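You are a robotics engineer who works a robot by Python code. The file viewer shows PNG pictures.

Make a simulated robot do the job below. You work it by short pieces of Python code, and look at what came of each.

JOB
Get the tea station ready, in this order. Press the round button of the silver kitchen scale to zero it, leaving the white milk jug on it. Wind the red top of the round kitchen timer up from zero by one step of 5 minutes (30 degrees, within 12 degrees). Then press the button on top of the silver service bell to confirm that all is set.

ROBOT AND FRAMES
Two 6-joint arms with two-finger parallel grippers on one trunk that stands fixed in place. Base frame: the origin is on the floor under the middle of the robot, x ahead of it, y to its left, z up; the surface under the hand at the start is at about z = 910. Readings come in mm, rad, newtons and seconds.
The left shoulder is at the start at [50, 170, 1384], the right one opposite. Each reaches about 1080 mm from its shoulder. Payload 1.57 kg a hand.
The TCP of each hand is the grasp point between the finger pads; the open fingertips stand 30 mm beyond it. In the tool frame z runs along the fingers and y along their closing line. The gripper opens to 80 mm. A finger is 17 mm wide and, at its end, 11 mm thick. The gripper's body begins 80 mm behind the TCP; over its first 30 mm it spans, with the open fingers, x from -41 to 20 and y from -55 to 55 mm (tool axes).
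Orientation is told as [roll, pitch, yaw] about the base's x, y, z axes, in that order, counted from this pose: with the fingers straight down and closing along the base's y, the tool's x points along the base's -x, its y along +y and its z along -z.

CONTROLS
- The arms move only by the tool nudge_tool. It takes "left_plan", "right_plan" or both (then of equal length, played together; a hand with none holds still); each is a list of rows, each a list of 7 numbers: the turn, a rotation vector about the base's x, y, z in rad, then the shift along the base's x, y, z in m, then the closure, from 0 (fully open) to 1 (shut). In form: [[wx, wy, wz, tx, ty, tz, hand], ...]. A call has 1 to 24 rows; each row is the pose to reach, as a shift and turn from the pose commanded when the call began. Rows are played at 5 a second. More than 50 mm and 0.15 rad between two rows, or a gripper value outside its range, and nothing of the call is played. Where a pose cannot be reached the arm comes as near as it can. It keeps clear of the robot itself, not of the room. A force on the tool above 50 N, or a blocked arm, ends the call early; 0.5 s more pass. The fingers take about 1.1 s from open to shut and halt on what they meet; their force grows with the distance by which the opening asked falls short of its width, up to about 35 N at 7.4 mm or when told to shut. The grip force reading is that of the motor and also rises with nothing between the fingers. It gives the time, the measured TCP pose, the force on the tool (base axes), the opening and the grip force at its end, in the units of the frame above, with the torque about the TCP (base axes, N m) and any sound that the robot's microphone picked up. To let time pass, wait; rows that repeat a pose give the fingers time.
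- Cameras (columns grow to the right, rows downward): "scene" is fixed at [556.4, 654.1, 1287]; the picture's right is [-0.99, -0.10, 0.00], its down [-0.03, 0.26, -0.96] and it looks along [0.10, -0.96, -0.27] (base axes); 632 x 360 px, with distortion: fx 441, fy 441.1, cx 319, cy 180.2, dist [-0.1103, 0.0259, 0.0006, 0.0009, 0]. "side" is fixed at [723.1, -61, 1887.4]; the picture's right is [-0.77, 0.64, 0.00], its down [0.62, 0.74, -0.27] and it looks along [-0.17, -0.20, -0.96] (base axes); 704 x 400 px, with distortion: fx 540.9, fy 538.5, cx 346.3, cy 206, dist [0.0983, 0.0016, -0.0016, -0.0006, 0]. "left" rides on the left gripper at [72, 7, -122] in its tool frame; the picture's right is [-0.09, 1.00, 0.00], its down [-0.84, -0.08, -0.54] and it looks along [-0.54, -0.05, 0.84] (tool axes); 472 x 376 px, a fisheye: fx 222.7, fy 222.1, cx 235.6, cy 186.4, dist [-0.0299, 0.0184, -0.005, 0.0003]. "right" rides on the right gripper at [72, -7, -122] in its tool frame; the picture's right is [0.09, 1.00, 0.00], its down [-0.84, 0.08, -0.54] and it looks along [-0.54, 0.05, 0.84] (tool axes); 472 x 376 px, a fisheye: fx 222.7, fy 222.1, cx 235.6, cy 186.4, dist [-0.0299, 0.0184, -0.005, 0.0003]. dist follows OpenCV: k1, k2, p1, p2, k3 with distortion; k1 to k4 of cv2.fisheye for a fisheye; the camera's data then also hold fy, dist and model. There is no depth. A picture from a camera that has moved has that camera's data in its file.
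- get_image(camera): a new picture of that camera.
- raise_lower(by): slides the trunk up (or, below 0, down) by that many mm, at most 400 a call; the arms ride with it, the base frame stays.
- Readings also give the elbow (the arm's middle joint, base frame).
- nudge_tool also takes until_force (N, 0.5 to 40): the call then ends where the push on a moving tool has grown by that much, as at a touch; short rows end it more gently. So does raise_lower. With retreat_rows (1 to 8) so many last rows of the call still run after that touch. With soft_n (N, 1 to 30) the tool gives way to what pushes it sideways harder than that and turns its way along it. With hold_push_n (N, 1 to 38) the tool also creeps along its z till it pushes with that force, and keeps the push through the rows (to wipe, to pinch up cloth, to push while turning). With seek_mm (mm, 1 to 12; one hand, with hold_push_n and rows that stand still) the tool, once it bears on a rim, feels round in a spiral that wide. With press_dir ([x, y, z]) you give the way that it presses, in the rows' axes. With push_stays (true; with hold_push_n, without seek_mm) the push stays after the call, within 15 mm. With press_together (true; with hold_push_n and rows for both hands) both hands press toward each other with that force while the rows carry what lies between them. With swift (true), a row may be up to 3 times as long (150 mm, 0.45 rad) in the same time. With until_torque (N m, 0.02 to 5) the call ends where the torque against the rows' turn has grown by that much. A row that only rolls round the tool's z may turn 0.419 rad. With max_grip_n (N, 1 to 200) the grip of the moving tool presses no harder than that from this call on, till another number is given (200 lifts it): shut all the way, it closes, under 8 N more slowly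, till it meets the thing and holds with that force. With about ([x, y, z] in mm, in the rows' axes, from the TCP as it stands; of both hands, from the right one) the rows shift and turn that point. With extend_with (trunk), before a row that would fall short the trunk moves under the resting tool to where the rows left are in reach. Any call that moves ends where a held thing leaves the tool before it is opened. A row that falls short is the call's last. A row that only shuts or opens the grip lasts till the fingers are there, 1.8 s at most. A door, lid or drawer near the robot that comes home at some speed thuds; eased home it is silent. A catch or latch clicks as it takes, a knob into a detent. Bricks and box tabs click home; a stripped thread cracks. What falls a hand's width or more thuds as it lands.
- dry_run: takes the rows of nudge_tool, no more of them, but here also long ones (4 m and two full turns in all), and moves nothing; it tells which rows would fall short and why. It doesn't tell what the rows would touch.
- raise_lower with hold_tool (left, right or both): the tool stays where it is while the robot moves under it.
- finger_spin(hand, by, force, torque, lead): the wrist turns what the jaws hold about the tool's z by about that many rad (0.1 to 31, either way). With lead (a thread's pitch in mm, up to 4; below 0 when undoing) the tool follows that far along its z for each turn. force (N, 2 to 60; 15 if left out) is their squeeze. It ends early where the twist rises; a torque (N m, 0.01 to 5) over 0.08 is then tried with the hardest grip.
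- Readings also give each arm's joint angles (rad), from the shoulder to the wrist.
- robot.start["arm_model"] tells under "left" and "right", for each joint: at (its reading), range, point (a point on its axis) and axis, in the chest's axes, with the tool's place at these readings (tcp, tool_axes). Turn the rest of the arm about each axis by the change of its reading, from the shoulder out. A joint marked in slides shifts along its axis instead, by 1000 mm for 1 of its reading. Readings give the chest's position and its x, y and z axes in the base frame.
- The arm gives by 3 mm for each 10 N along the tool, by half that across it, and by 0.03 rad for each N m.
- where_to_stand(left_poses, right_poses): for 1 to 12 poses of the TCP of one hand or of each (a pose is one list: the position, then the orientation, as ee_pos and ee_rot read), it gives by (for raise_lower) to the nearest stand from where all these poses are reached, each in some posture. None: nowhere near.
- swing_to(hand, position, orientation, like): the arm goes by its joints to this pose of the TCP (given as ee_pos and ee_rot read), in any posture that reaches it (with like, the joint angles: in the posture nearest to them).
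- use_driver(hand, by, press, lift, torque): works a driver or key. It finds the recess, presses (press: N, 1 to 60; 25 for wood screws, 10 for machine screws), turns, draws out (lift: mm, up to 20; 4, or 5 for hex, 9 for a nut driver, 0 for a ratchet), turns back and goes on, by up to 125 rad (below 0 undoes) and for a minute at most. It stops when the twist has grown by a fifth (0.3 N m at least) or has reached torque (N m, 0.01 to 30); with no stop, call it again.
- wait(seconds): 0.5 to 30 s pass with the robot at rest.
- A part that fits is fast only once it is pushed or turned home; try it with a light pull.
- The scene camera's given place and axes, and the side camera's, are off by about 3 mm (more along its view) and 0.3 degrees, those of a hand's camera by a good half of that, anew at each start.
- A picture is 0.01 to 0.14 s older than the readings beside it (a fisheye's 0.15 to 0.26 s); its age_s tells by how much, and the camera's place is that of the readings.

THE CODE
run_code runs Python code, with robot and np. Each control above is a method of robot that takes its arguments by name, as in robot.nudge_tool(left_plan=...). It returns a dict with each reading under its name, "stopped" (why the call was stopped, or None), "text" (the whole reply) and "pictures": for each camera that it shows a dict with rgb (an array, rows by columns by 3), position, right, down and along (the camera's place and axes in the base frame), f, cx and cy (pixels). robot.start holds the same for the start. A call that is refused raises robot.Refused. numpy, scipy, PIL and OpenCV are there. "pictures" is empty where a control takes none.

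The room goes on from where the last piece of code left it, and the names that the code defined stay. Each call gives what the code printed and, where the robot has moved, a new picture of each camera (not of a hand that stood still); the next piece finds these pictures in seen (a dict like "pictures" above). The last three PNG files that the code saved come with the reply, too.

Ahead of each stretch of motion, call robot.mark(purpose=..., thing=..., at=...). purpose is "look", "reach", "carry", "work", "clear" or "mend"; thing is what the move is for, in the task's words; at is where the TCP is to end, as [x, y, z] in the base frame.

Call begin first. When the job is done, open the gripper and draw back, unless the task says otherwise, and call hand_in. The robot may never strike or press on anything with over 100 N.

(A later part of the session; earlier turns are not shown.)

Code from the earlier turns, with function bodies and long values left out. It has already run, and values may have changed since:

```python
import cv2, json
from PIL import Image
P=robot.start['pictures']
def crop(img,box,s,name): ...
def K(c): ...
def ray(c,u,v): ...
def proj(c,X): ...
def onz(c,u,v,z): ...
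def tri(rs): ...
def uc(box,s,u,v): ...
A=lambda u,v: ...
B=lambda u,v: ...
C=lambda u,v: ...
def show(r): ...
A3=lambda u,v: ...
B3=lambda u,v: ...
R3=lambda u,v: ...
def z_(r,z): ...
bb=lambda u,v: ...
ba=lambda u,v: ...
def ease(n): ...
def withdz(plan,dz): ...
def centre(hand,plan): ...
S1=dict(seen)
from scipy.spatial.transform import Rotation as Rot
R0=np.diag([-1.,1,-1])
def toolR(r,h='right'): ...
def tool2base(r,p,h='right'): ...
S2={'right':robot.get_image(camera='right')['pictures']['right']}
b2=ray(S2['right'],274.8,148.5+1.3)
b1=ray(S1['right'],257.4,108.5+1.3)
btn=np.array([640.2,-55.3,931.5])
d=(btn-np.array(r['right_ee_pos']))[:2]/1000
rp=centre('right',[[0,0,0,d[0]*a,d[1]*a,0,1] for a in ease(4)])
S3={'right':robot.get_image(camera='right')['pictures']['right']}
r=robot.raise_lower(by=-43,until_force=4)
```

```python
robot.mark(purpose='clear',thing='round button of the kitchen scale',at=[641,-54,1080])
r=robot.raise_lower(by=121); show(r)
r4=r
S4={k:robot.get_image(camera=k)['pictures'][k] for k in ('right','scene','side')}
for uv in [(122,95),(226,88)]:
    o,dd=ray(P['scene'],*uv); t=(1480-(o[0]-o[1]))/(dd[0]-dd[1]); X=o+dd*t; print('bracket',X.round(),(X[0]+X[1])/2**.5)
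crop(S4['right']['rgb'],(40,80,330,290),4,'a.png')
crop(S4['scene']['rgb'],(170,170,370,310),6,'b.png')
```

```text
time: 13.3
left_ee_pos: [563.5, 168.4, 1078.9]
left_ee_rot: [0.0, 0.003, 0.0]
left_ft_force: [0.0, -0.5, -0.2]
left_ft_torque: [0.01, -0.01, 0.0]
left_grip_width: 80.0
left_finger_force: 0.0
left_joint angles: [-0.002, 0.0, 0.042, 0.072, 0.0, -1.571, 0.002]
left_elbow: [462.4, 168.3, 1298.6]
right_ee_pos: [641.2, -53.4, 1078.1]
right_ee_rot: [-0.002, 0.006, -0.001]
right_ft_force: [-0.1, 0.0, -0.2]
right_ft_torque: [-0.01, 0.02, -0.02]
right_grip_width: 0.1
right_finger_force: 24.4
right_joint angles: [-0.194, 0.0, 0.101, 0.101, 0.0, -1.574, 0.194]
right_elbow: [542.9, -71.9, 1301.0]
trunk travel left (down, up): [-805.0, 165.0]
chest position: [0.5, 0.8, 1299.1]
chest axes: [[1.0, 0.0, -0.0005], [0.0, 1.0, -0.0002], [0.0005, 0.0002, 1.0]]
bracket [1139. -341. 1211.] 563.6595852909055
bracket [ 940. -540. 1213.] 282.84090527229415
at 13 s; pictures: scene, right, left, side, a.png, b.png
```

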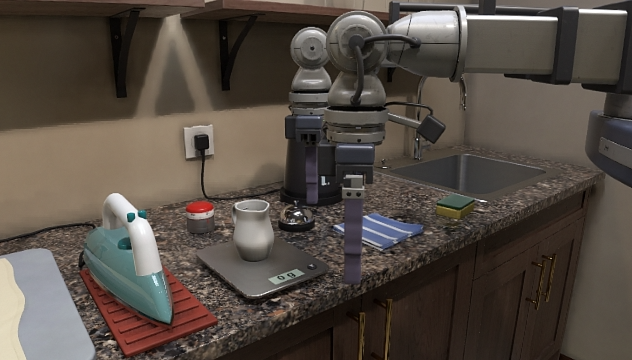

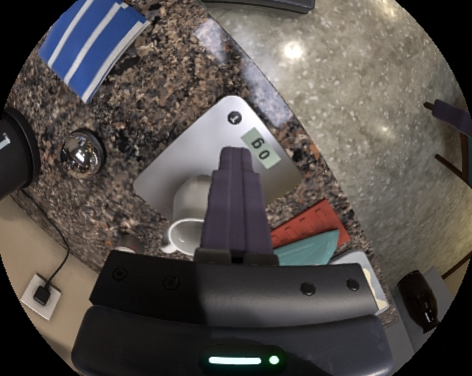

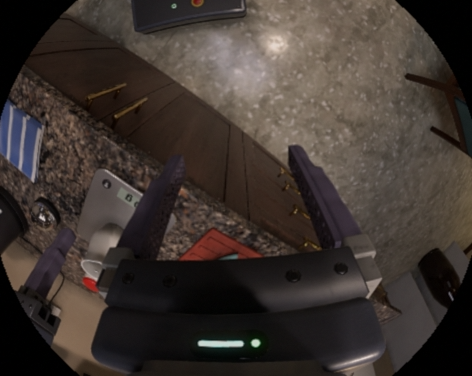

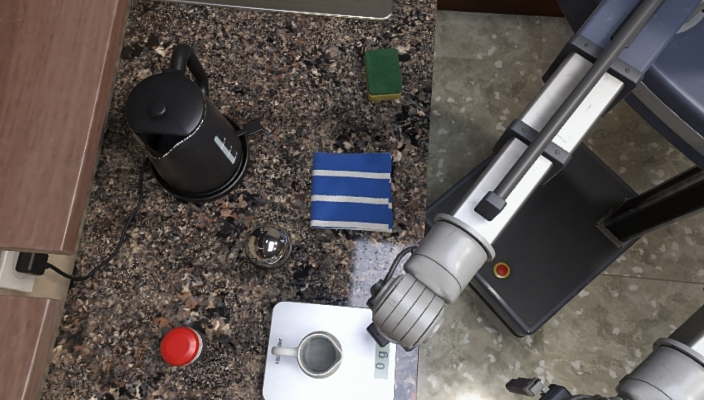

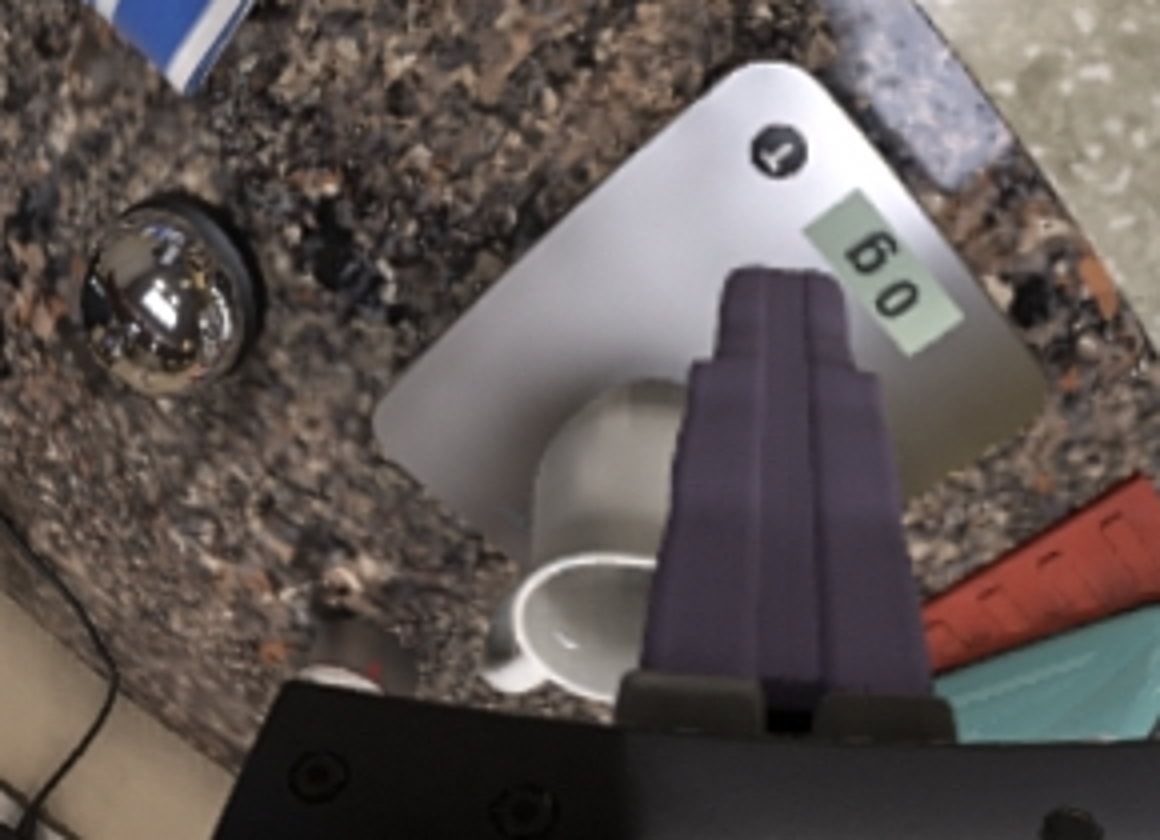

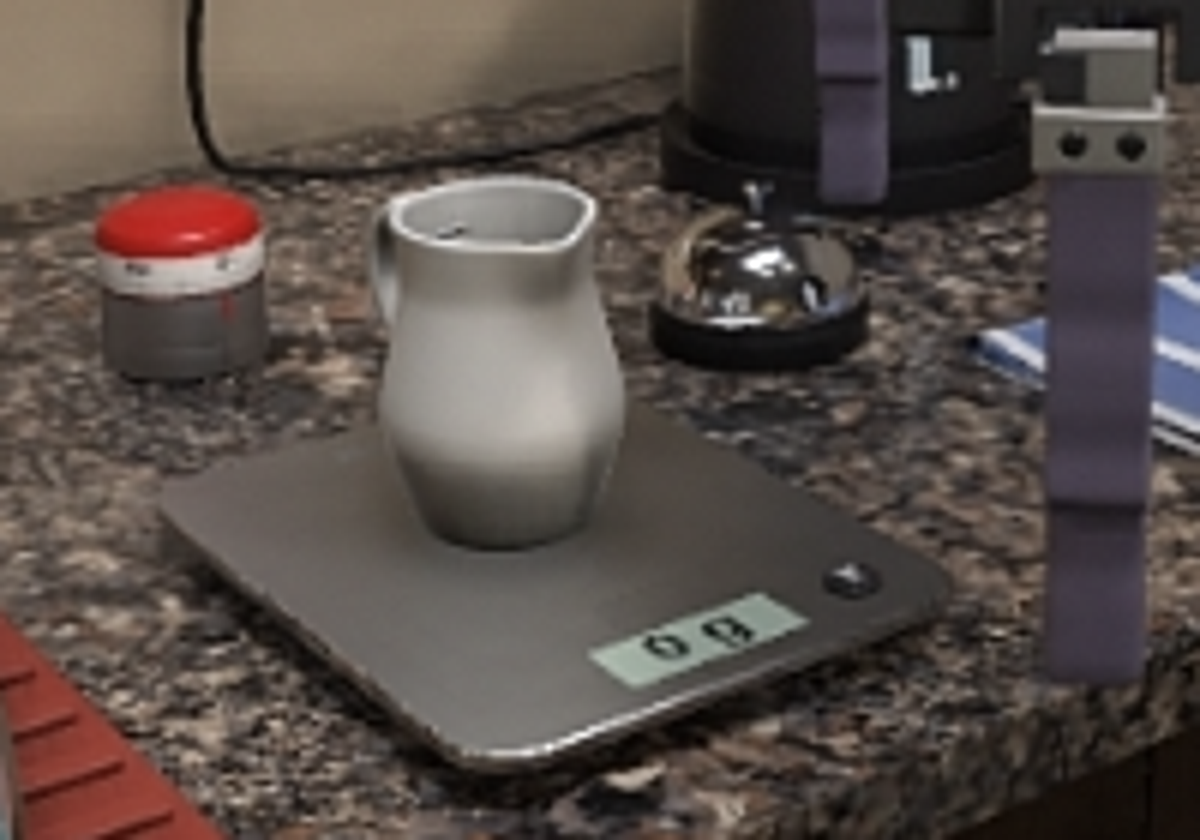

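```python
def bez(p0,p1,p2,s):
    t=np.linspace(0,1,200)[:,None]; Q=(1-t)**2*p0+2*t*(1-t)*p1+t*t*p2
    L=np.r_[0,np.cumsum(np.linalg.norm(np.diff(Q,axis=0),axis=1))]
    return np.stack([np.interp(s*L[-1],L,Q[:,i]) for i in range(2)],1)
p0=np.array(r['right_ee_pos'][:2]); tm=np.array([920.,-247.])
s=ease(13); Q=bez(p0,np.array([710.,-225.]),tm,s)
yaw0=np.radians(-20)
rp=centre('right',[[0,0,yaw0*a,(q[0]-p0[0])/1000,(q[1]-p0[1])/1000,0,float(np.clip(1-(i-3)/7,0,1))] for i,(a,q) in enumerate(zip(s,Q))])
robot.mark(purpose='reach',thing='red top of the kitchen timer',at=[920,-247,980])
r=robot.nudge_tool(right_plan=rp); show(r)
r5=r
S5={k:robot.get_image(camera=k)['pictures'][k] for k in ('right','scene','side')}
u,v=proj(S5['right'],[[921,-247,965]])[0].astype(int); print(u,v)
crop(S5['right']['rgb'],(u-50,v-50,u+50,v+50),10,'a.png')
```

```text
right band [np.float64(-2.0)] [np.float64(0.0)] 5
time: 14.5
left_ee_pos: [563.4, 168.6, 1079.0]
left_ee_rot: [0.0, 0.003, 0.0]
left_ft_force: [-0.2, -0.5, 0.5]
left_ft_torque: [0.02, 0.01, 0.01]
left_grip_width: 80.0
left_finger_force: 0.0
left_joint angles: [-0.002, 0.0, 0.042, 0.072, 0.0, -1.571, 0.002]
left_elbow: [462.4, 168.3, 1298.6]
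right_ee_pos: [666.0, -106.1, 1078.9]
right_ee_rot: [0.002, 0.008, -0.054]
right_ft_force: [0.2, 0.0, -0.4]
right_ft_torque: [0.02, 0.0, -0.01]
right_grip_width: 0.1
right_finger_force: 23.9
right_joint angles: [-0.101, 0.0, 0.11, 0.11, 0.003, -1.576, 0.155]
right_elbow: [571.9, -116.4, 1302.3]
right hand out of reach, approached as far as the arm can: row 4 (row 4: the arm can't take that pose from this posture; short by 22.0 mm and 0.017 rad)
right joints allow a turn about the tool's z of: [2.793, -3.142]
trunk travel left (down, up): [-805.0, 165.0]
chest position: [0.3, 0.9, 1299.2]
chest axes: [[1.0, 0.0001, -0.0004], [-0.0001, 1.0, -0.0002], [0.0004, 0.0002, 1.0]]
154 263
at 15 s; pictures: scene, right, side, a.png
```

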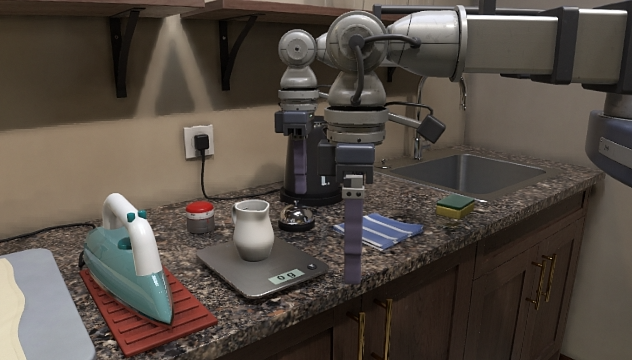

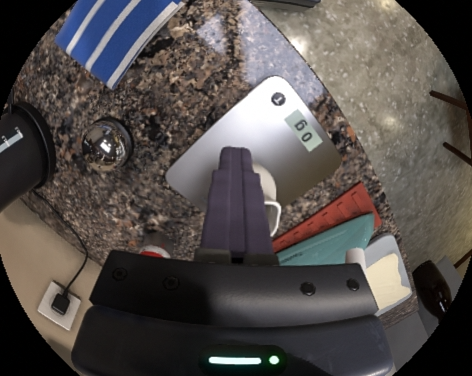

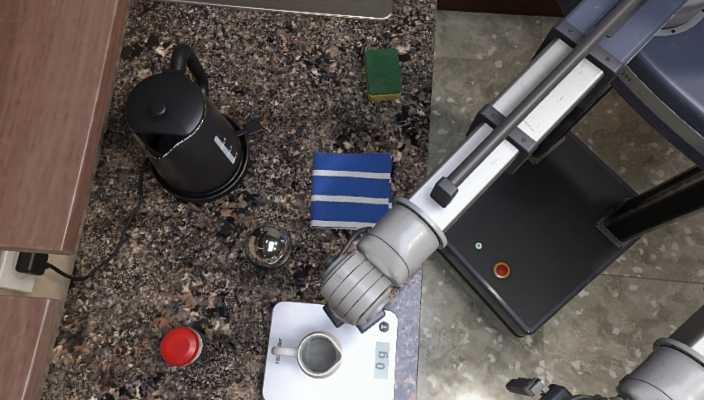

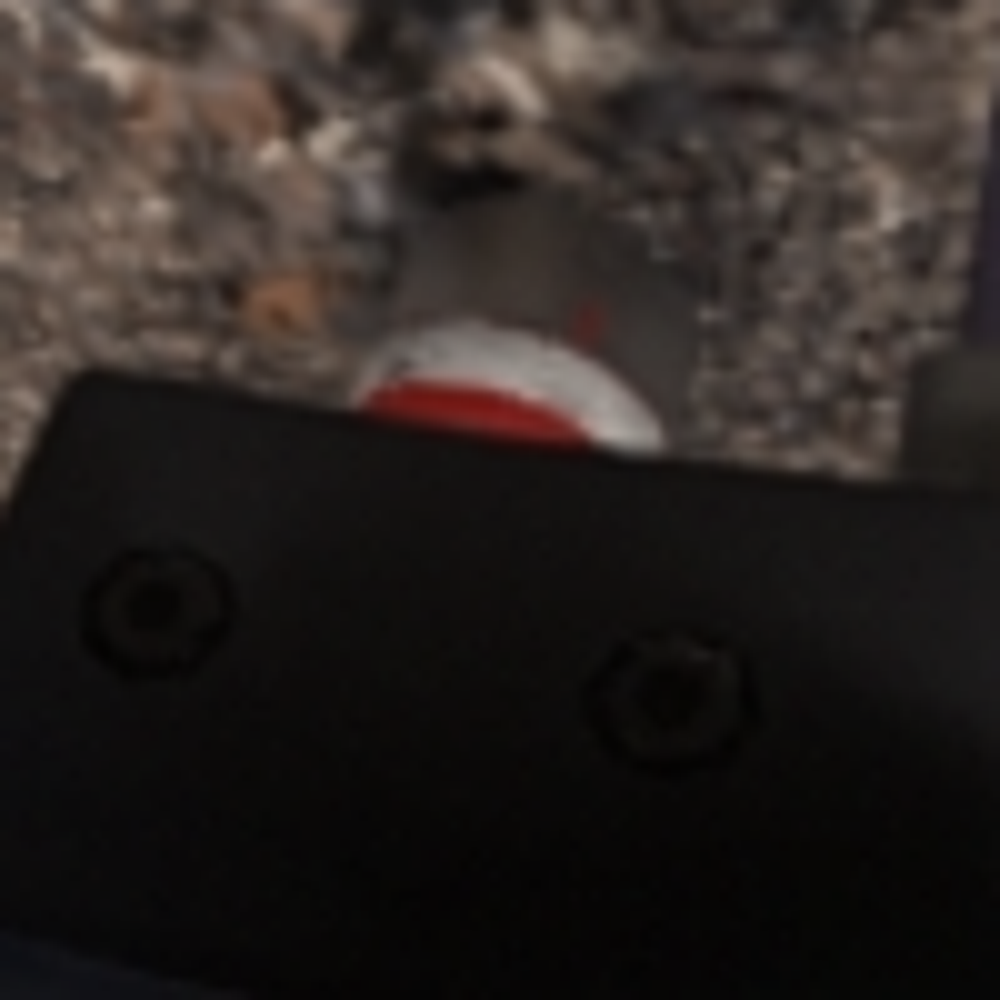

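```python
import re
def bad(hand,plan):
    t=robot.dry_run(**{hand+'_plan':plan})['text']
    return [] if 'every row' in t else [int(x) for x in re.search(r'row ([\d, ]+)\(',t).group(1).replace(' ','').split(',')]
p0=np.array(r['right_ee_pos'][:2]); dy=yaw0-r['right_ee_rot'][2]
s=ease(24); Q=bez(p0,np.array([740.,-225.]),tm,s)
for tilt in (0,1):
  plan=[[-0.002*tilt*a,-0.006*tilt*a,dy*a,(q[0]-p0[0])/1000,(q[1]-p0[1])/1000,0,1] for a,q in zip(s,Q)]
  for dz in np.arange(-3,3.1,0.25):
    b=bad('right',withdz(plan,dz))
    print('%5.2f'%dz,''.join('x' if i+1 in b else '.' for i in range(24)))
```

```text
-3.00 ........................
-2.75 ........................
-2.50 ........................
-2.25 ........................
-2.00 ........................
-1.75 ........................
-1.50 ...............x........
-1.25 ...............x........
-1.00 ...............xxxx.....
-0.75 .............x.xxxx.....
-0.50 .............xxxxxx.x...
-0.25 .............xxxxxx.xxxx
 0.00 .............xxxxxxxxxxx
 0.25 ............xxxxxxxxxxxx
 0.50 ............xxxxxxxxxxxx
 0.75 ...........xxxxxxxxxxxxx
 1.00 .......x...xxxxxxxxxxxxx
 1.25 ...x...x.xxxxxxxxxxxxxxx
 1.50 .xxx...x.xxxxxxxxxxxxxxx
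 1.75 .xxx.xxxxxxxxxxxxxxxxxxx
 2.00 .xxxxxxxxxxxxxxxxxxxxxxx
 2.25 xxxxxxxxxxxxxxxxxxxxxxxx
 2.50 xxxxxxxxxxxxxxxxxxxxxxxx
 2.75 xxxxxxxxxxxxxxxxxxxxxxxx
 3.00 xxxxxxxxxxxxxxxxxxxxxxxx
-3.00 ........................
-2.75 ........................
-2.50 ........................
-2.25 ........................
-2.00 ........................
-1.75 ........................
-1.50 ...............x........
-1.25 ...............x........
-1.00 ...............xxxx.....
-0.75 .............x.xxxx.....
-0.50 .............xxxxxx.x...
-0.25 .............xxxxxxxxxxx
 0.00 .............xxxxxxxxxxx
 0.25 ............xxxxxxxxxxxx
 0.50 ............xxxxxxxxxxxx
 0.75 ...........xxxxxxxxxxxxx
 1.00 .......x...xxxxxxxxxxxxx
 1.25 ...x...x.xxxxxxxxxxxxxxx
 1.50 .xxx...x.xxxxxxxxxxxxxxx
 1.75 .xxx.xxxxxxxxxxxxxxxxxxx
 2.00 .xxxxxxxxxxxxxxxxxxxxxxx
 2.25 xxxxxxxxxxxxxxxxxxxxxxxx
 2.50 xxxxxxxxxxxxxxxxxxxxxxxx
 2.75 xxxxxxxxxxxxxxxxxxxxxxxx
 3.00 xxxxxxxxxxxxxxxxxxxxxxxx
at 15 s; pictures: scene, side
```

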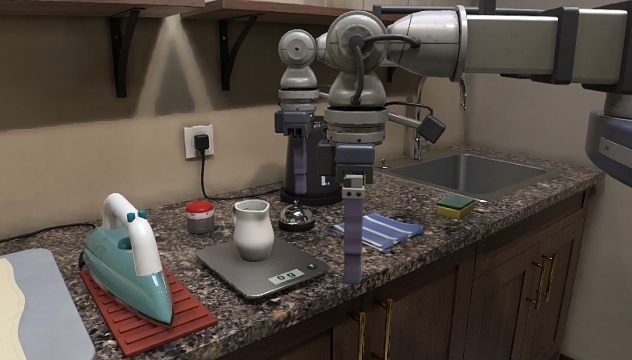

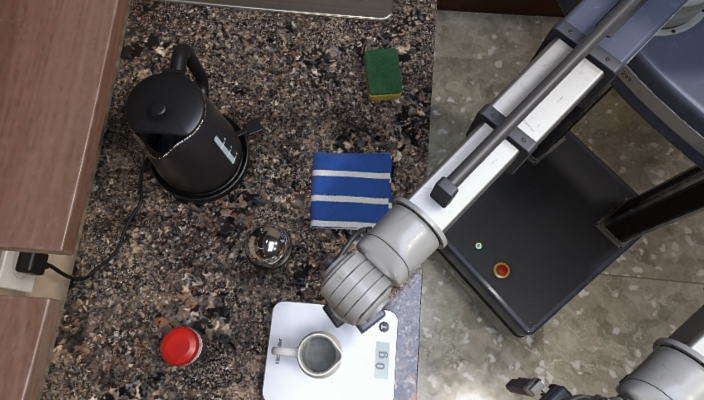

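```python
def centre(hand,plan,verbose=True):
    dzs=np.arange(-8,8.01,0.5); n=len(plan)
    M=np.array([[i+1 not in b for i in range(n)] for b in (bad(hand,withdz(plan,dz)) for dz in dzs)])
    lo=np.array([dzs[M[:,i]].min() for i in range(n)]); hi=np.array([dzs[M[:,i]].max() for i in range(n)])
    mid=(lo+hi)/2
    if n>2: mid=np.convolve(np.r_[mid[0],mid,mid[-1]],[.25,.5,.25],'valid')
    out=[list(map(float,p[:5]))+[float(p[5]+m/1000),float(p[6])] for p,m in zip(plan,mid)]
    if verbose: print('lo',lo,'\nhi',hi,'\nbad',bad(hand,out))
    return out
n=16
s=ease(n); Q=bez(p0,np.array([740.,-225.]),tm,s)
rp=centre('right',[[-0.002*a,-0.005*a,dy*a,(q[0]-p0[0])/1000,(q[1]-p0[1])/1000,0,float(np.clip(1-(i-3)/8,0,1))] for i,(a,q) in enumerate(zip(s,Q))])
```

```text
lo [-3.  -3.5 -3.5 -3.5 -4.5 -5.  -5.5 -6.  -6.  -6.5 -6.  -6.5 -5.5 -4.5
 -4.5 -4. ] 
hi [ 1.5  1.   1.5  1.   0.5  0.  -0.5 -1.  -1.  -1.  -1.5 -1.5 -1.5 -0.5
  0.   1. ] 
bad []
at 15 s; pictures: scene, side
```

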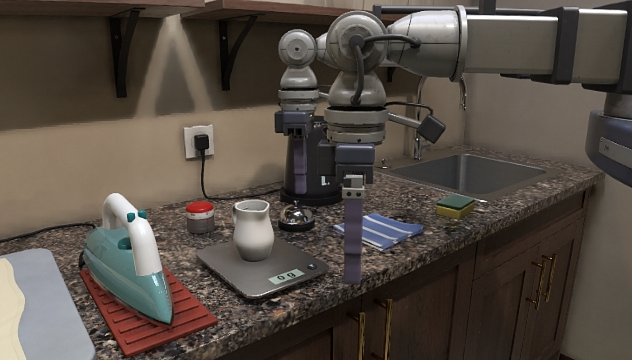

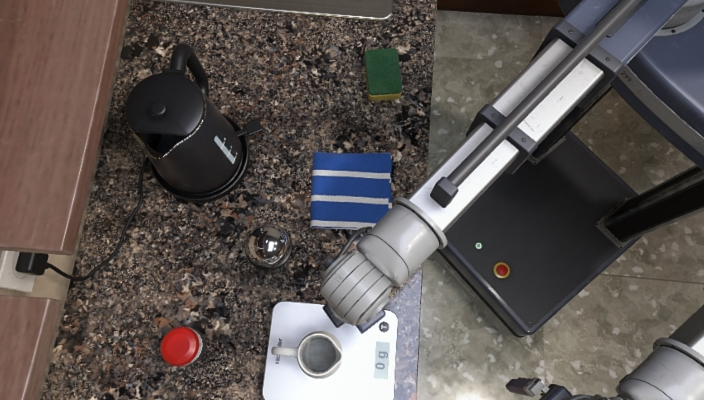

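```python
robot.mark(purpose='reach',thing='red top of the kitchen timer',at=[920,-247,980])
r=robot.nudge_tool(right_plan=rp); show(r)
r6=r
S6={k:robot.get_image(camera=k)['pictures'][k] for k in ('right','scene','side')}
u,v=proj(S6['right'],[[921,-247,965]])[0].astype(int); print(u,v)
crop(S6['right']['rgb'],(u-50,v-50,u+50,v+50),10,'a.png')
```

```text
time: 16.3
left_ee_pos: [563.5, 168.4, 1079.0]
left_ee_rot: [0.0, 0.003, 0.0]
left_ft_force: [0.5, -0.2, -0.6]
left_ft_torque: [-0.02, 0.0, 0.03]
left_grip_width: 80.0
left_finger_force: 0.1
left_joint angles: [-0.002, 0.0, 0.042, 0.072, 0.0, -1.571, 0.002]
left_elbow: [462.4, 168.3, 1298.6]
right_ee_pos: [730.0, -176.8, 1079.4]
right_ee_rot: [-0.001, 0.005, -0.15]
right_ft_force: [0.2, 0.4, 0.1]
right_ft_torque: [0.0, 0.02, 0.01]
right_grip_width: 30.0
right_finger_force: 0.0
right_joint angles: [0.01, 0.0, 0.14, 0.14, -0.003, -1.576, 0.138]
right_elbow: [625.3, -174.2, 1296.7]
right hand out of reach, approached as far as the arm can: row 7 (row 7: the arm can't take that pose from this posture; short by 28.0 mm and 0.035 rad)
right joints allow a turn about the tool's z of: [2.793, -3.142]
trunk travel left (down, up): [-805.0, 165.0]
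chest position: [0.4, 0.7, 1299.2]
chest axes: [[1.0, 0.0, -0.0004], [0.0, 1.0, -0.0001], [0.0004, 0.0001, 1.0]]
199 247
at 16 s; pictures: scene, right, side, a.png
```

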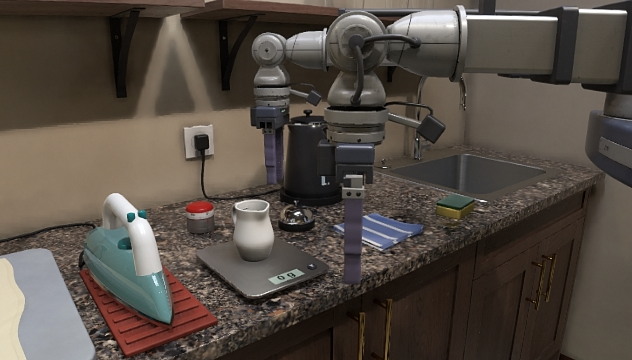

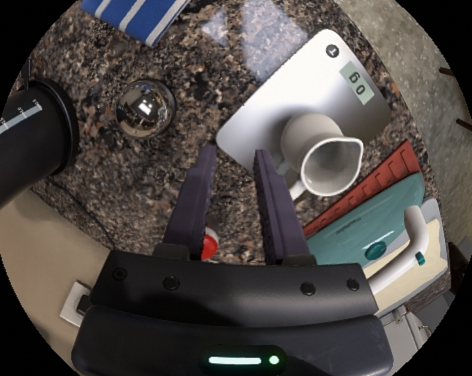

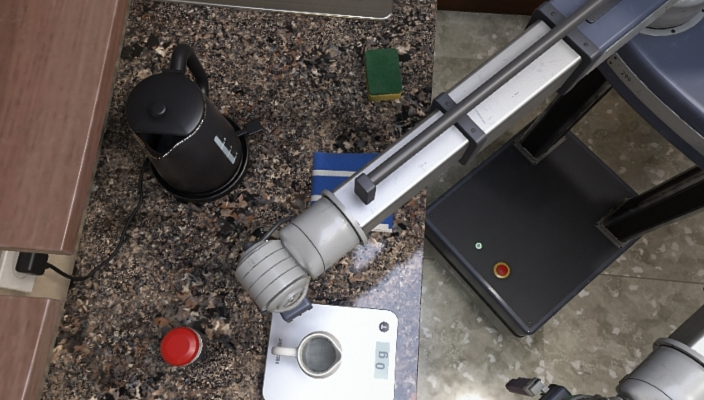

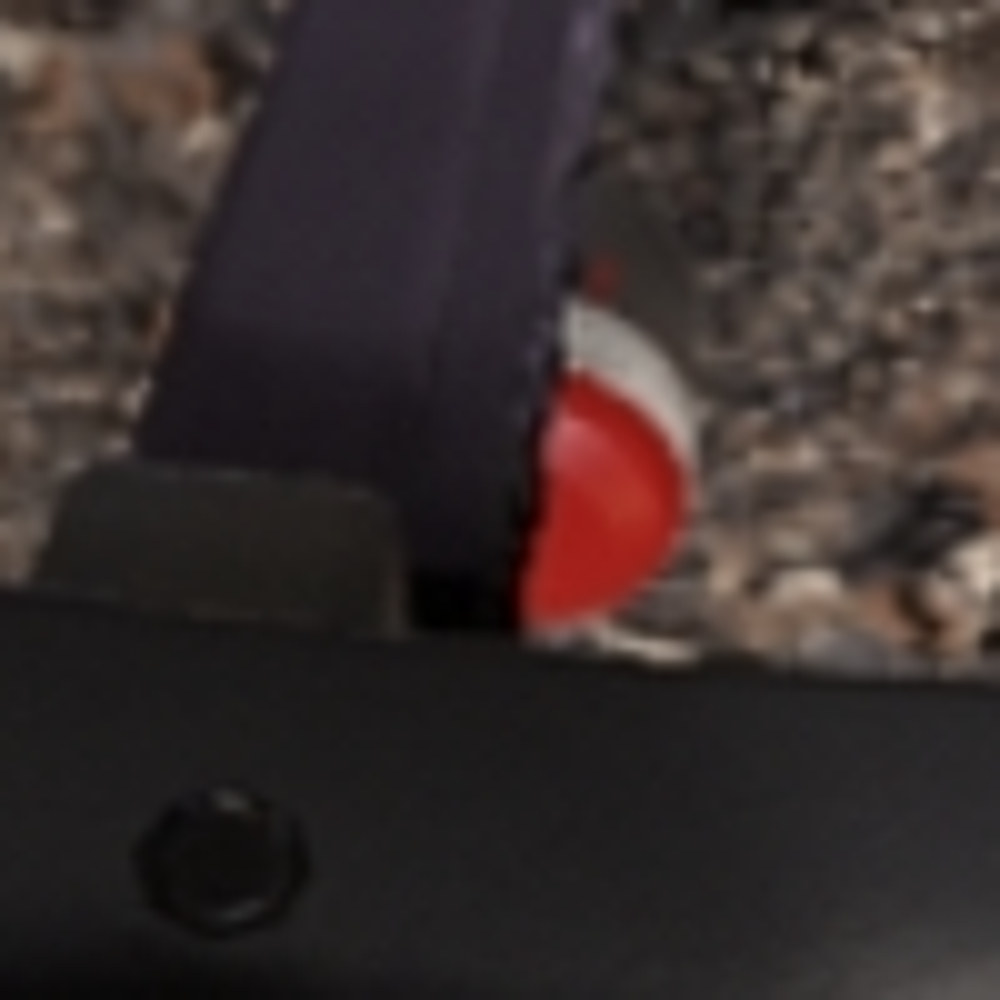

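```python
def band1(hand,row):
    ok=[dz for dz in np.arange(-7,7.01,0.5) if not bad(hand,withdz([row],dz))]
    return (ok[0]+ok[-1])/2
def like(xy,yaw):
    v=np.array(xy)-np.array([50.,-170.]); th=-np.arctan2(v[1],v[0]); e=(np.linalg.norm(v)-400)/2000
    return [float(th),0,float(e),float(e),0,-np.pi/2,float(-th-yaw)]
def swing(xy,yaw,z):
    for dz in (0,1,-1,2,-2,3,-3):
        try: return robot.swing_to(hand='right',position=[float(xy[0]),float(xy[1]),float(z+dz)],orientation=[0,0,float(yaw)],like=like(xy,yaw))
        except robot.Refused as e: print('refused',dz,e)
p0=np.array(r['right_ee_pos'][:2]); dy=yaw0-r['right_ee_rot'][2]; d=(tm-p0)/1000
plan=[[0,-0.003*a,dy*a,d[0]*a,d[1]*a,0,0] for a in (0.15,0.39,0.63,0.86,1)]
c=band1('right',plan[0]); print(c)
robot.mark(purpose='reach',thing='red top of the kitchen timer',at=[920,-247,980])
r=robot.nudge_tool(right_plan=withdz(plan,0.6*c)); show(r)
if r['stopped'] is None and np.linalg.norm(np.array(r['right_ee_pos'][:2])-tm)>8:
    S6b=r['pictures']; r6b=r
    r=swing(tm,yaw0,r['right_ee_pos'][2]); show(r)
r7=r
S7={k:robot.get_image(camera=k)['pictures'][k] for k in ('right','scene','side')}
u,v=proj(S7['right'],[[921,-247,965]])[0].astype(int); print(u,v)
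crop(S7['right']['rgb'],(u-50,v-50,u+50,v+50),10,'a.png')
```

```text
-1.25
time: 17.3
left_ee_pos: [563.6, 168.3, 1078.9]
left_ee_rot: [0.0, 0.003, 0.0]
left_ft_force: [1.0, -0.1, -0.6]
left_ft_torque: [-0.01, 0.01, 0.01]
left_grip_width: 80.0
left_finger_force: 0.1
left_joint angles: [-0.002, 0.0, 0.042, 0.072, 0.0, -1.571, 0.002]
left_elbow: [462.4, 168.3, 1298.6]
right_ee_pos: [747.3, -185.3, 1078.7]
right_ee_rot: [-0.003, 0.004, -0.176]
right_ft_force: [-0.6, 0.2, -0.3]
right_ft_torque: [0.01, -0.01, -0.03]
right_grip_width: 79.9
right_finger_force: 0.0
right_joint angles: [0.019, 0.0, 0.148, 0.148, -0.003, -1.574, 0.152]
right_elbow: [645.6, -179.9, 1298.9]
right hand out of reach, approached as far as the arm can: row 1 (row 1: the arm can't take that pose from this posture; short by 10.0 mm and 0.017 rad)
right joints allow a turn about the tool's z of: [2.793, -3.142]
trunk travel left (down, up): [-805.0, 165.0]
chest position: [0.6, 0.6, 1299.2]
chest axes: [[1.0, 0.0, -0.0006], [0.0, 1.0, 0.0], [0.0006, 0.0, 1.0]]
time: 18.6
left_ee_pos: [563.6, 168.2, 1078.9]
left_ee_rot: [0.0, 0.003, 0.0]
left_ft_force: [-0.2, 1.0, 0.4]
left_ft_torque: [-0.05, 0.03, -0.02]
left_grip_width: 80.0
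left_finger_force: 0.1
left_joint angles: [-0.002, 0.0, 0.042, 0.072, 0.0, -1.571, 0.002]
left_elbow: [462.4, 168.3, 1298.6]
right_ee_pos: [919.0, -247.7, 1079.1]
right_ee_rot: [0.0, 0.003, -0.345]
right_ft_force: [0.3, 0.1, 0.2]
right_ft_torque: [0.02, -0.06, -0.01]
right_grip_width: 79.9
right_finger_force: 0.1
right_joint angles: [0.089, 0.0, 0.236, 0.237, 0.0, -1.574, 0.257]
right_elbow: [820.4, -237.4, 1298.9]
trunk travel left (down, up): [-805.0, 165.0]
chest position: [0.6, 0.5, 1299.2]
chest axes: [[1.0, 0.0, -0.0006], [0.0, 1.0, 0.0001], [0.0006, -0.0001, 1.0]]
237 127
at 19 s; pictures: scene, right, side, a.png
```

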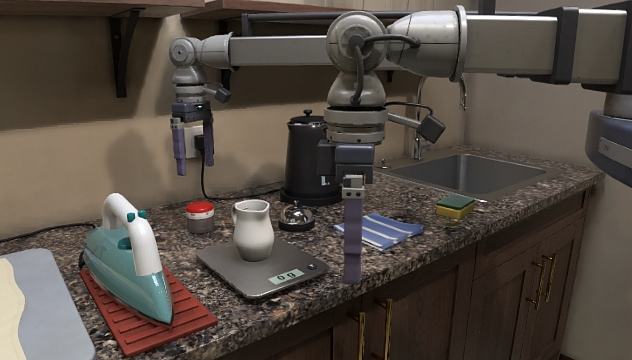

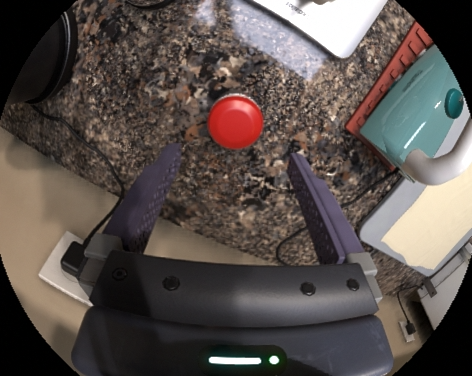

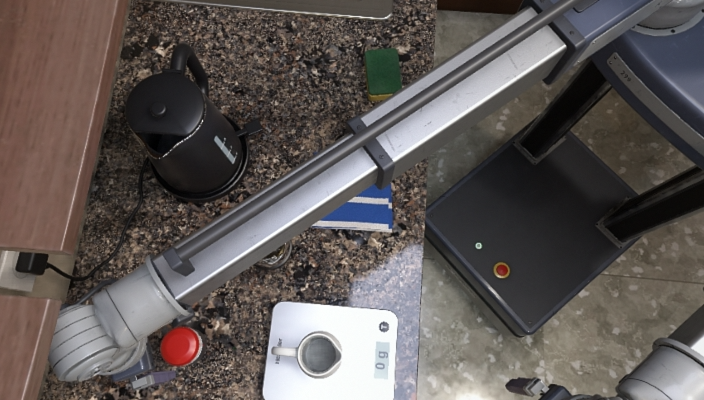

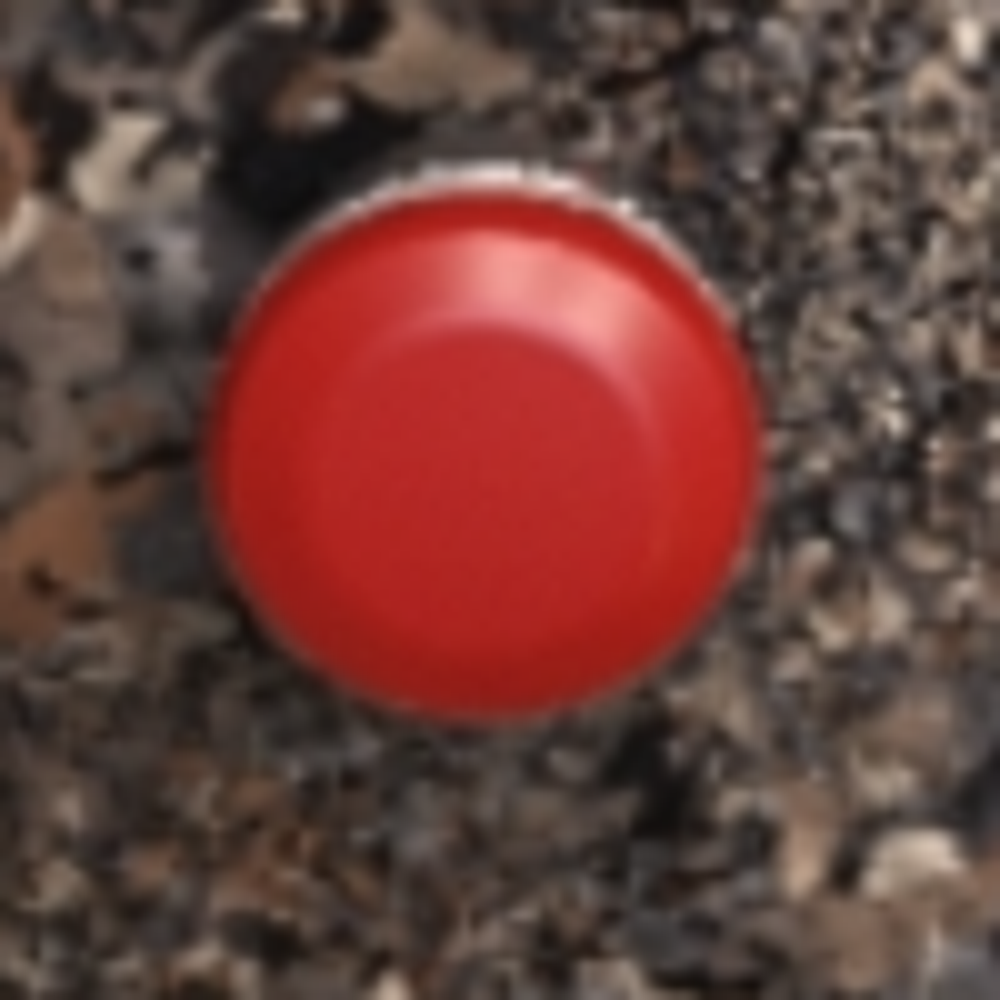

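```python
def redcircle(c,z,dv=1.3):
    im=c['rgb'].astype(int); m=((im[...,0]-im[...,1]>60)&(im[...,0]>1.9*im[...,1])).astype(np.uint8)
    n,lab,st,cen=cv2.connectedComponentsWithStats(m); u=proj(c,[[920,-247,970]])[0]
    k=min([i for i in range(1,n) if st[i,4]>150],key=lambda i:np.linalg.norm(cen[i]-u))
    cn=cv2.findContours((lab==k).astype(np.uint8),cv2.RETR_EXTERNAL,cv2.CHAIN_APPROX_NONE)[0][0][:,0]
    X=np.array([onz(c,a,b+dv,z)[:2] for a,b in cn])
    s=np.linalg.lstsq(np.c_[2*X,np.ones(len(X))],(X**2).sum(1),rcond=None)[0]
    return s[:2].round(1),round(float(np.sqrt(s[2]+s[0]**2+s[1]**2)),1)
for z in (960,965,970): print(z,redcircle(S7['right'],z),redcircle(P['side'],z,0),redcircle(S1['right'],z))
# heights on the front of the timer from the scene picture
cen=np.array([921.,-248.]); o=P['scene']['position']; f=(o[:2]-cen)/np.linalg.norm(o[:2]-cen)
for nm,uv in [('red/white',(483,418)),('white/grey',(490,548)),('bottom',(495,820))]:
    o,dd=ray(P['scene'],*uc((176,192),20,*uv)); t=((cen+30*f-o[:2])@f)/(dd[:2]@f); print(nm,(o+dd*t).round(1))
u,v=proj(S6b['right'],[[921,-247,955]])[0].astype(int)
crop(S6b['right']['rgb'],(u-30,v-30,u+30,v+30),16,'a.png')
avg=np.mean([robot.get_image(camera='scene')['pictures']['scene']['rgb'].astype(float) for _ in range(8)],0)
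scene_before=avg.copy()
Image.fromarray(avg[196:238,180:222].astype(np.uint8)).resize((1008,1008),Image.NEAREST).save('b.png')
print(avg[211:220,187:214,1].round().astype(int))
```

```text
960 (array([ 918.3, -248.7]), 30.8) (array([ 921.7, -248.9]), 30.0) (array([ 928.3, -251.7]), 32.0)
965 (array([ 916.8, -248.3]), 30.2) (array([ 920.6, -247.9]), 29.9) (array([ 922.7, -249.3]), 31.5)
970 (array([ 915.4, -247.9]), 29.6) (array([ 919.5, -246.8]), 29.7) (array([ 917.1, -247. ]), 31.0)
red/white [ 911.7 -219.4  964.5]
white/grey [ 912.  -219.3  949.3]
bottom [ 913.7 -218.6  917.3]
Traceback (most recent call last):
  File "code18", line 15, in <module>
    u,v=proj(S6b['right'],[[921,-247,955]])[0].astype(int)
             ~~~^^^^^^^^^
KeyError: 'right'
at 19 s; pictures: none, as the robot has not moved
```

```python
avg=np.mean([robot.get_image(camera='scene')['pictures']['scene']['rgb'].astype(float) for _ in range(4)],0)
scene_before=avg.copy()
Image.fromarray(avg[196:238,180:222].astype(np.uint8)).resize((1008,1008),Image.NEAREST).save('b.png')
np.set_printoptions(linewidth=200)
print(avg[211:220,187:214,1].round().astype(int))
robot.mark(purpose='reach',thing='red top of the kitchen timer',at=[919,-248,984])
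r=robot.raise_lower(by=984.5-r['right_ee_pos'][2]); show(r)
r8=r
S8={k:robot.get_image(camera=k)['pictures'][k] for k in ('right','scene','side')}
u,v=proj(S8['right'],[[917,-248,960]])[0].astype(int); print(u,v)
crop(S8['right']['rgb'],(u-80,v-65,u+80,v+55),8,'a.png')
crop(S8['scene']['rgb'],(176,192,226,242),20,'c.png')
for z in (960,965,970): print(z,redcircle(S8['right'],z))
```

```text
[[ 36  24  24  24  27  28  30  31  33  35  37  39  41  42  40  38  38  40  42  68  86 106 158 173 184 178 155]
 [ 96  82  61  34  28  30  30  31  33  33  34  35  37  38  39  72  99 120 131 126 128 166 176 180 180 170 144]
 [114 122 129 130 103 112 127 138 143 144 146 148 154 164 166 176 182 190 188 142 120 155 166 179 170 154 144]
 [111 122 133 128  66  88 104 121 164 179 182 184 187 189 190 190 190 195 188 128 123 192 180 172 152 151 124]
 [103 118 132 134 115 115  88 118 160 176 178 180 184 187 190 190 192 195 194 184 174 170 162 162 159 128  55]
 [ 97 108 121 132 139 154 156 167 172 177 179 182 178 176 183 185 186 186 179 172 172 168 166 150 114  52  48]
 [ 76 106 115 120 123 130 128 148 158 163 167 168 157 151 164 167 169 176 174 173 164 132  97  73  46  54  58]
 [ 42  54  98 118 133 138 131 142 148 158 158 167 162 156 171 172 151 141 112  88  75  63  46  62  66  62  58]
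 [ 51  46  40  34  37  51  63  84  94 101 102 107  87  74  56  59  54  65  65  62  52  66  73  71  66  62  58]]
time: 20.4
left_ee_pos: [562.6, 168.9, 984.6]
left_ee_rot: [0.0, 0.003, 0.0]
left_ft_force: [0.5, 0.2, 0.4]
left_ft_torque: [-0.02, 0.0, -0.02]
left_grip_width: 80.0
left_finger_force: 0.0
left_joint angles: [-0.002, 0.0, 0.042, 0.072, 0.0, -1.571, 0.002]
left_elbow: [461.7, 170.9, 1204.9]
right_ee_pos: [919.4, -246.5, 984.0]
right_ee_rot: [0.0, 0.001, -0.345]
right_ft_force: [0.3, -0.2, -0.4]
right_ft_torque: [-0.01, -0.01, -0.01]
right_grip_width: 79.9
right_finger_force: 0.0
right_joint angles: [0.089, 0.0, 0.236, 0.236, 0.0, -1.573, 0.257]
right_elbow: [817.7, -236.2, 1202.1]
trunk travel left (down, up): [-711.0, 259.0]
chest position: [1.5, -0.4, 1205.7]
chest axes: [[1.0, 0.0, -0.0007], [0.0, 1.0, 0.0001], [0.0007, -0.0001, 1.0]]
234 158
960 (array([ 920.3, -248.6]), 31.9)
965 (array([ 917.9, -247.9]), 30.9)
970 (array([ 915.5, -247.3]), 29.8)
at 20 s; pictures: scene, right, left, side, b.png, a.png, c.png
```

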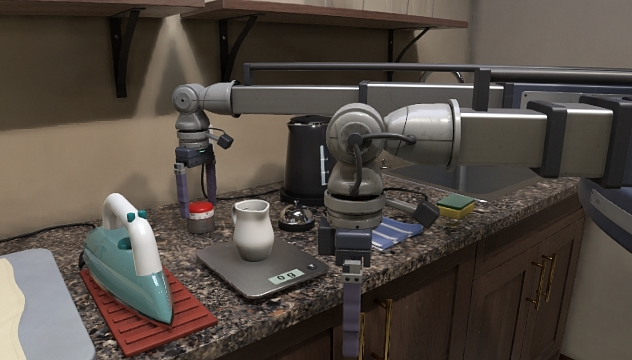

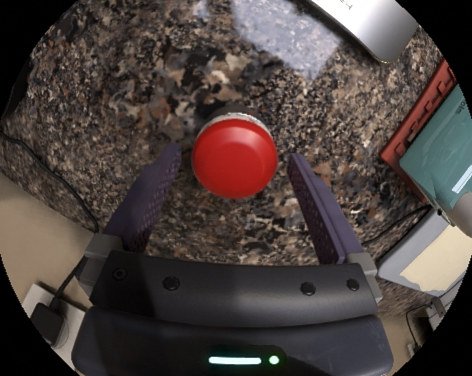

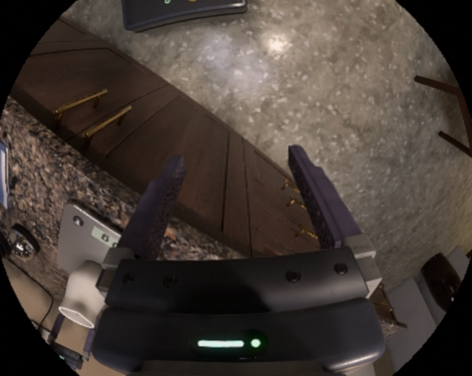

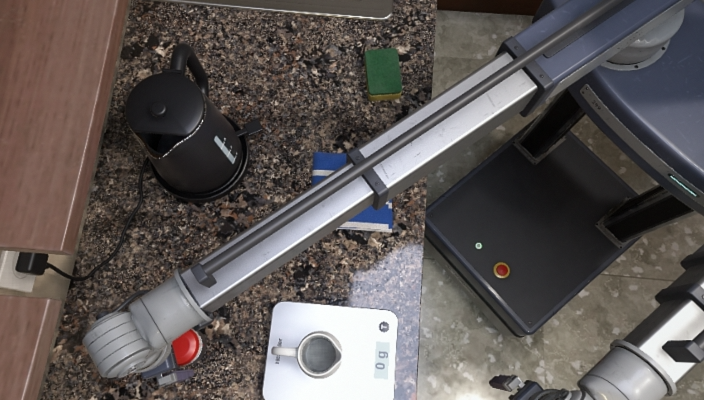

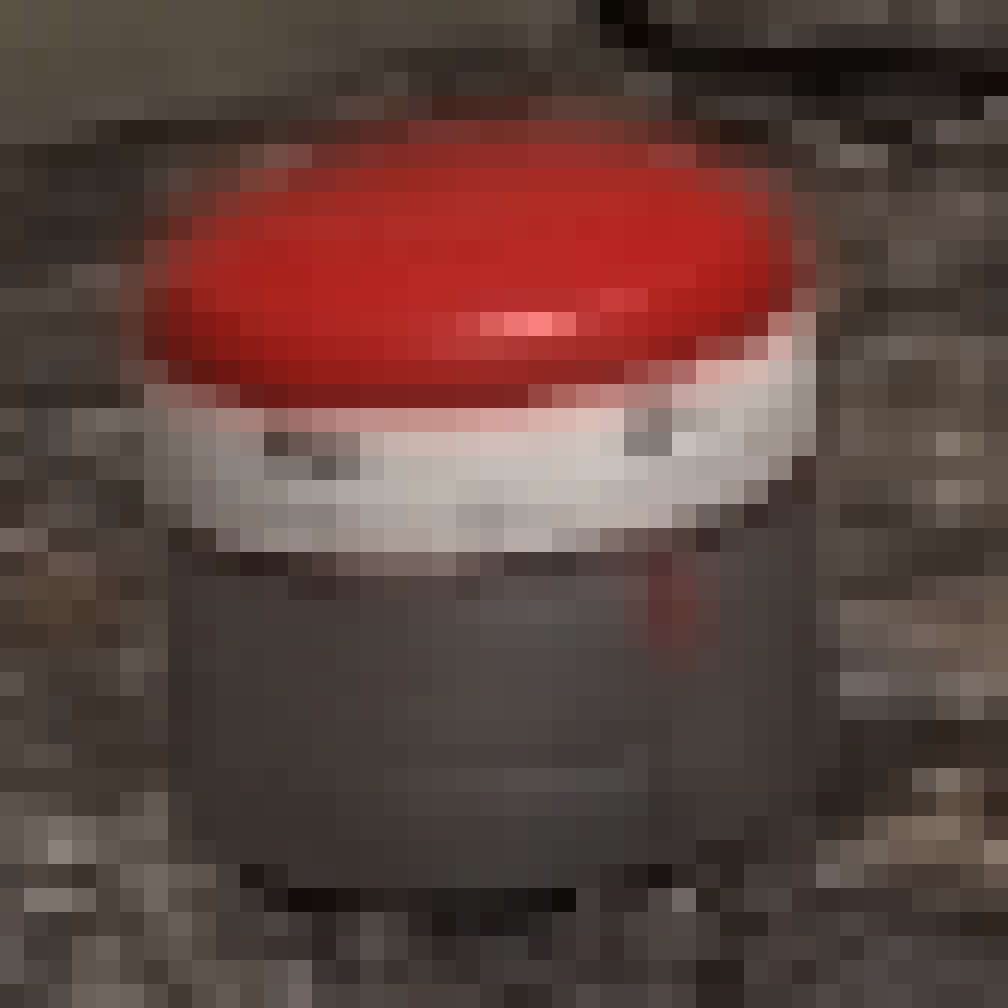

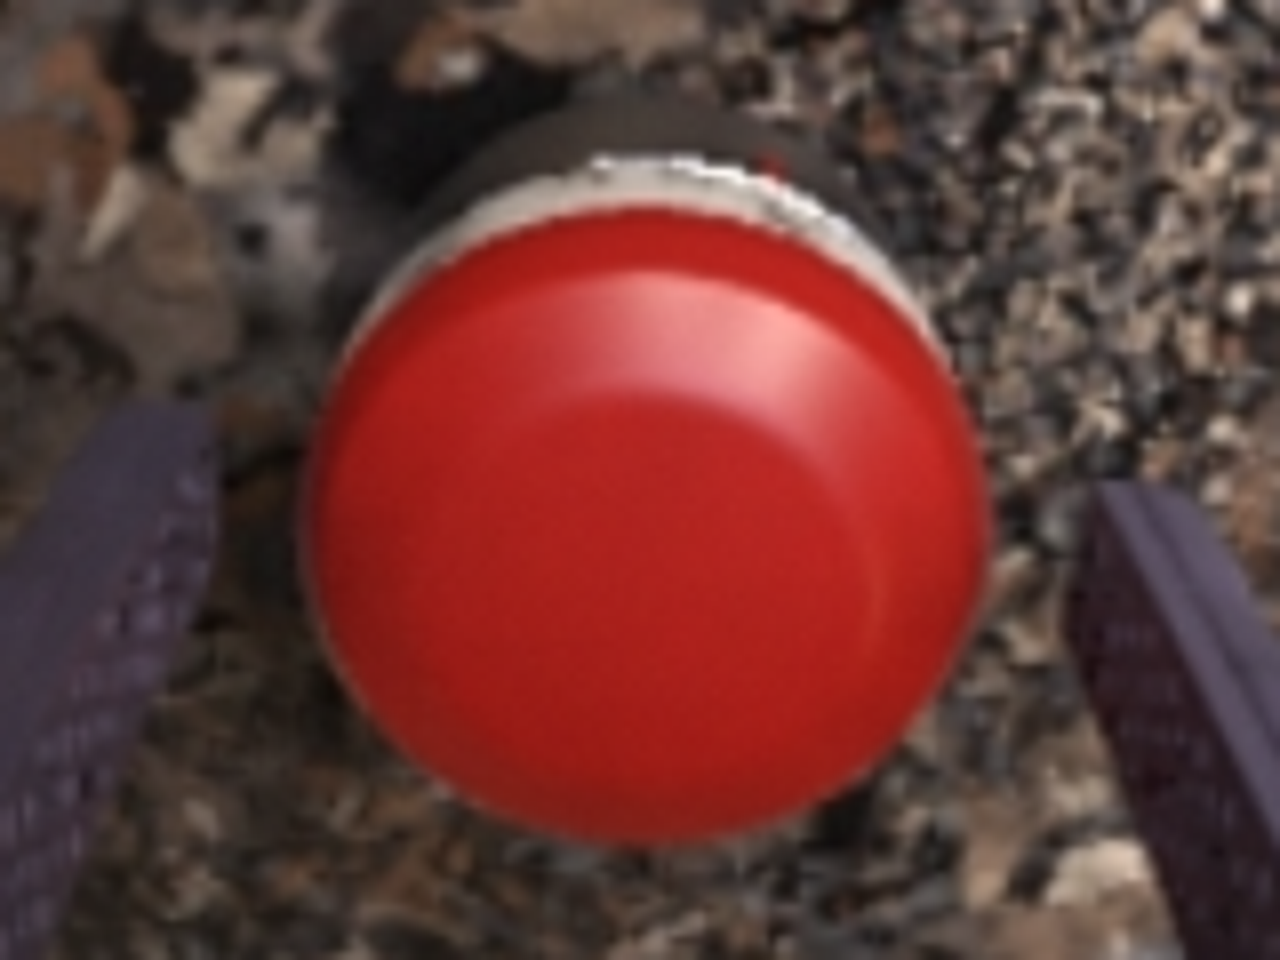

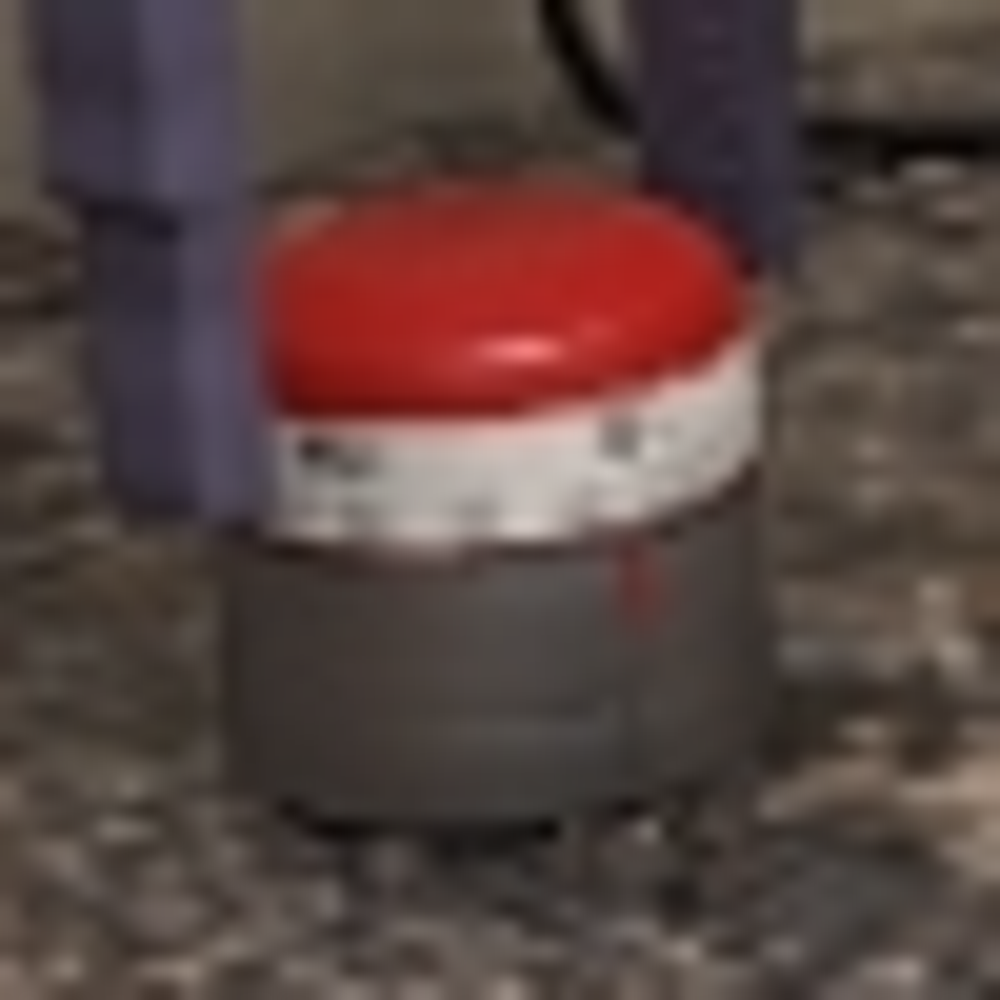

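```python
robot.mark(purpose='work',thing='red top of the kitchen timer',at=[919,-247,984])
print(band1('right',[0,0,0,0,0,0,1]))
r=robot.nudge_tool(right_plan=[[0,0,0,0,0,0,1]],max_grip_n=15); show(r)
r9=r
S9={k:robot.get_image(camera=k)['pictures'][k] for k in ('right','scene','side')}
crop(S9['right']['rgb'],(u-80,v-65,u+80,v+55),8,'a.png')
crop(S9['scene']['rgb'],(176,192,226,242),20,'c.png')
_=centre('right',[[0,0,-0.53*a,0,0,0,1] for a in ease(6)])
```

```text
-0.25
time: 21.9
left_ee_pos: [563.9, 168.8, 984.4]
left_ee_rot: [0.0, 0.003, 0.0]
left_ft_force: [0.5, 0.1, -0.6]
left_mean force: [0.02, 0.19, 0.02]
left_ft_torque: [0.02, -0.04, 0.0]
left_grip_width: 80.0
left_finger_force: 0.1
left_joint angles: [-0.002, 0.0, 0.042, 0.072, 0.0, -1.571, 0.002]
left_elbow: [464.5, 170.9, 1204.5]
right_ee_pos: [920.5, -247.5, 985.5]
right_ee_rot: [0.002, -0.001, -0.353]
right_ft_force: [0.6, 0.3, 0.7]
right_mean force: [0.49, 0.03, -0.04]
right_ft_torque: [0.02, -0.03, -0.01]
right_grip_width: 61.4
right_finger_force: 13.2
right_joint angles: [0.089, 0.0, 0.236, 0.236, 0.002, -1.569, 0.264]
right_elbow: [818.0, -237.5, 1204.6]
right joints allow a turn about the tool's z of: [2.618, -3.142]
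trunk travel left (down, up): [-711.0, 259.0]
chest position: [1.6, -0.4, 1205.6]
chest axes: [[1.0, 0.0, -0.0008], [0.0, 1.0, 0.0001], [0.0008, -0.0001, 1.0]]
lo [-3.  -2.5 -2.  -2.  -2.  -2.5] 
hi [2.5 2.  2.5 2.5 2.5 3. ] 
bad []
at 22 s; pictures: scene, right, side, a.png, c.png
```

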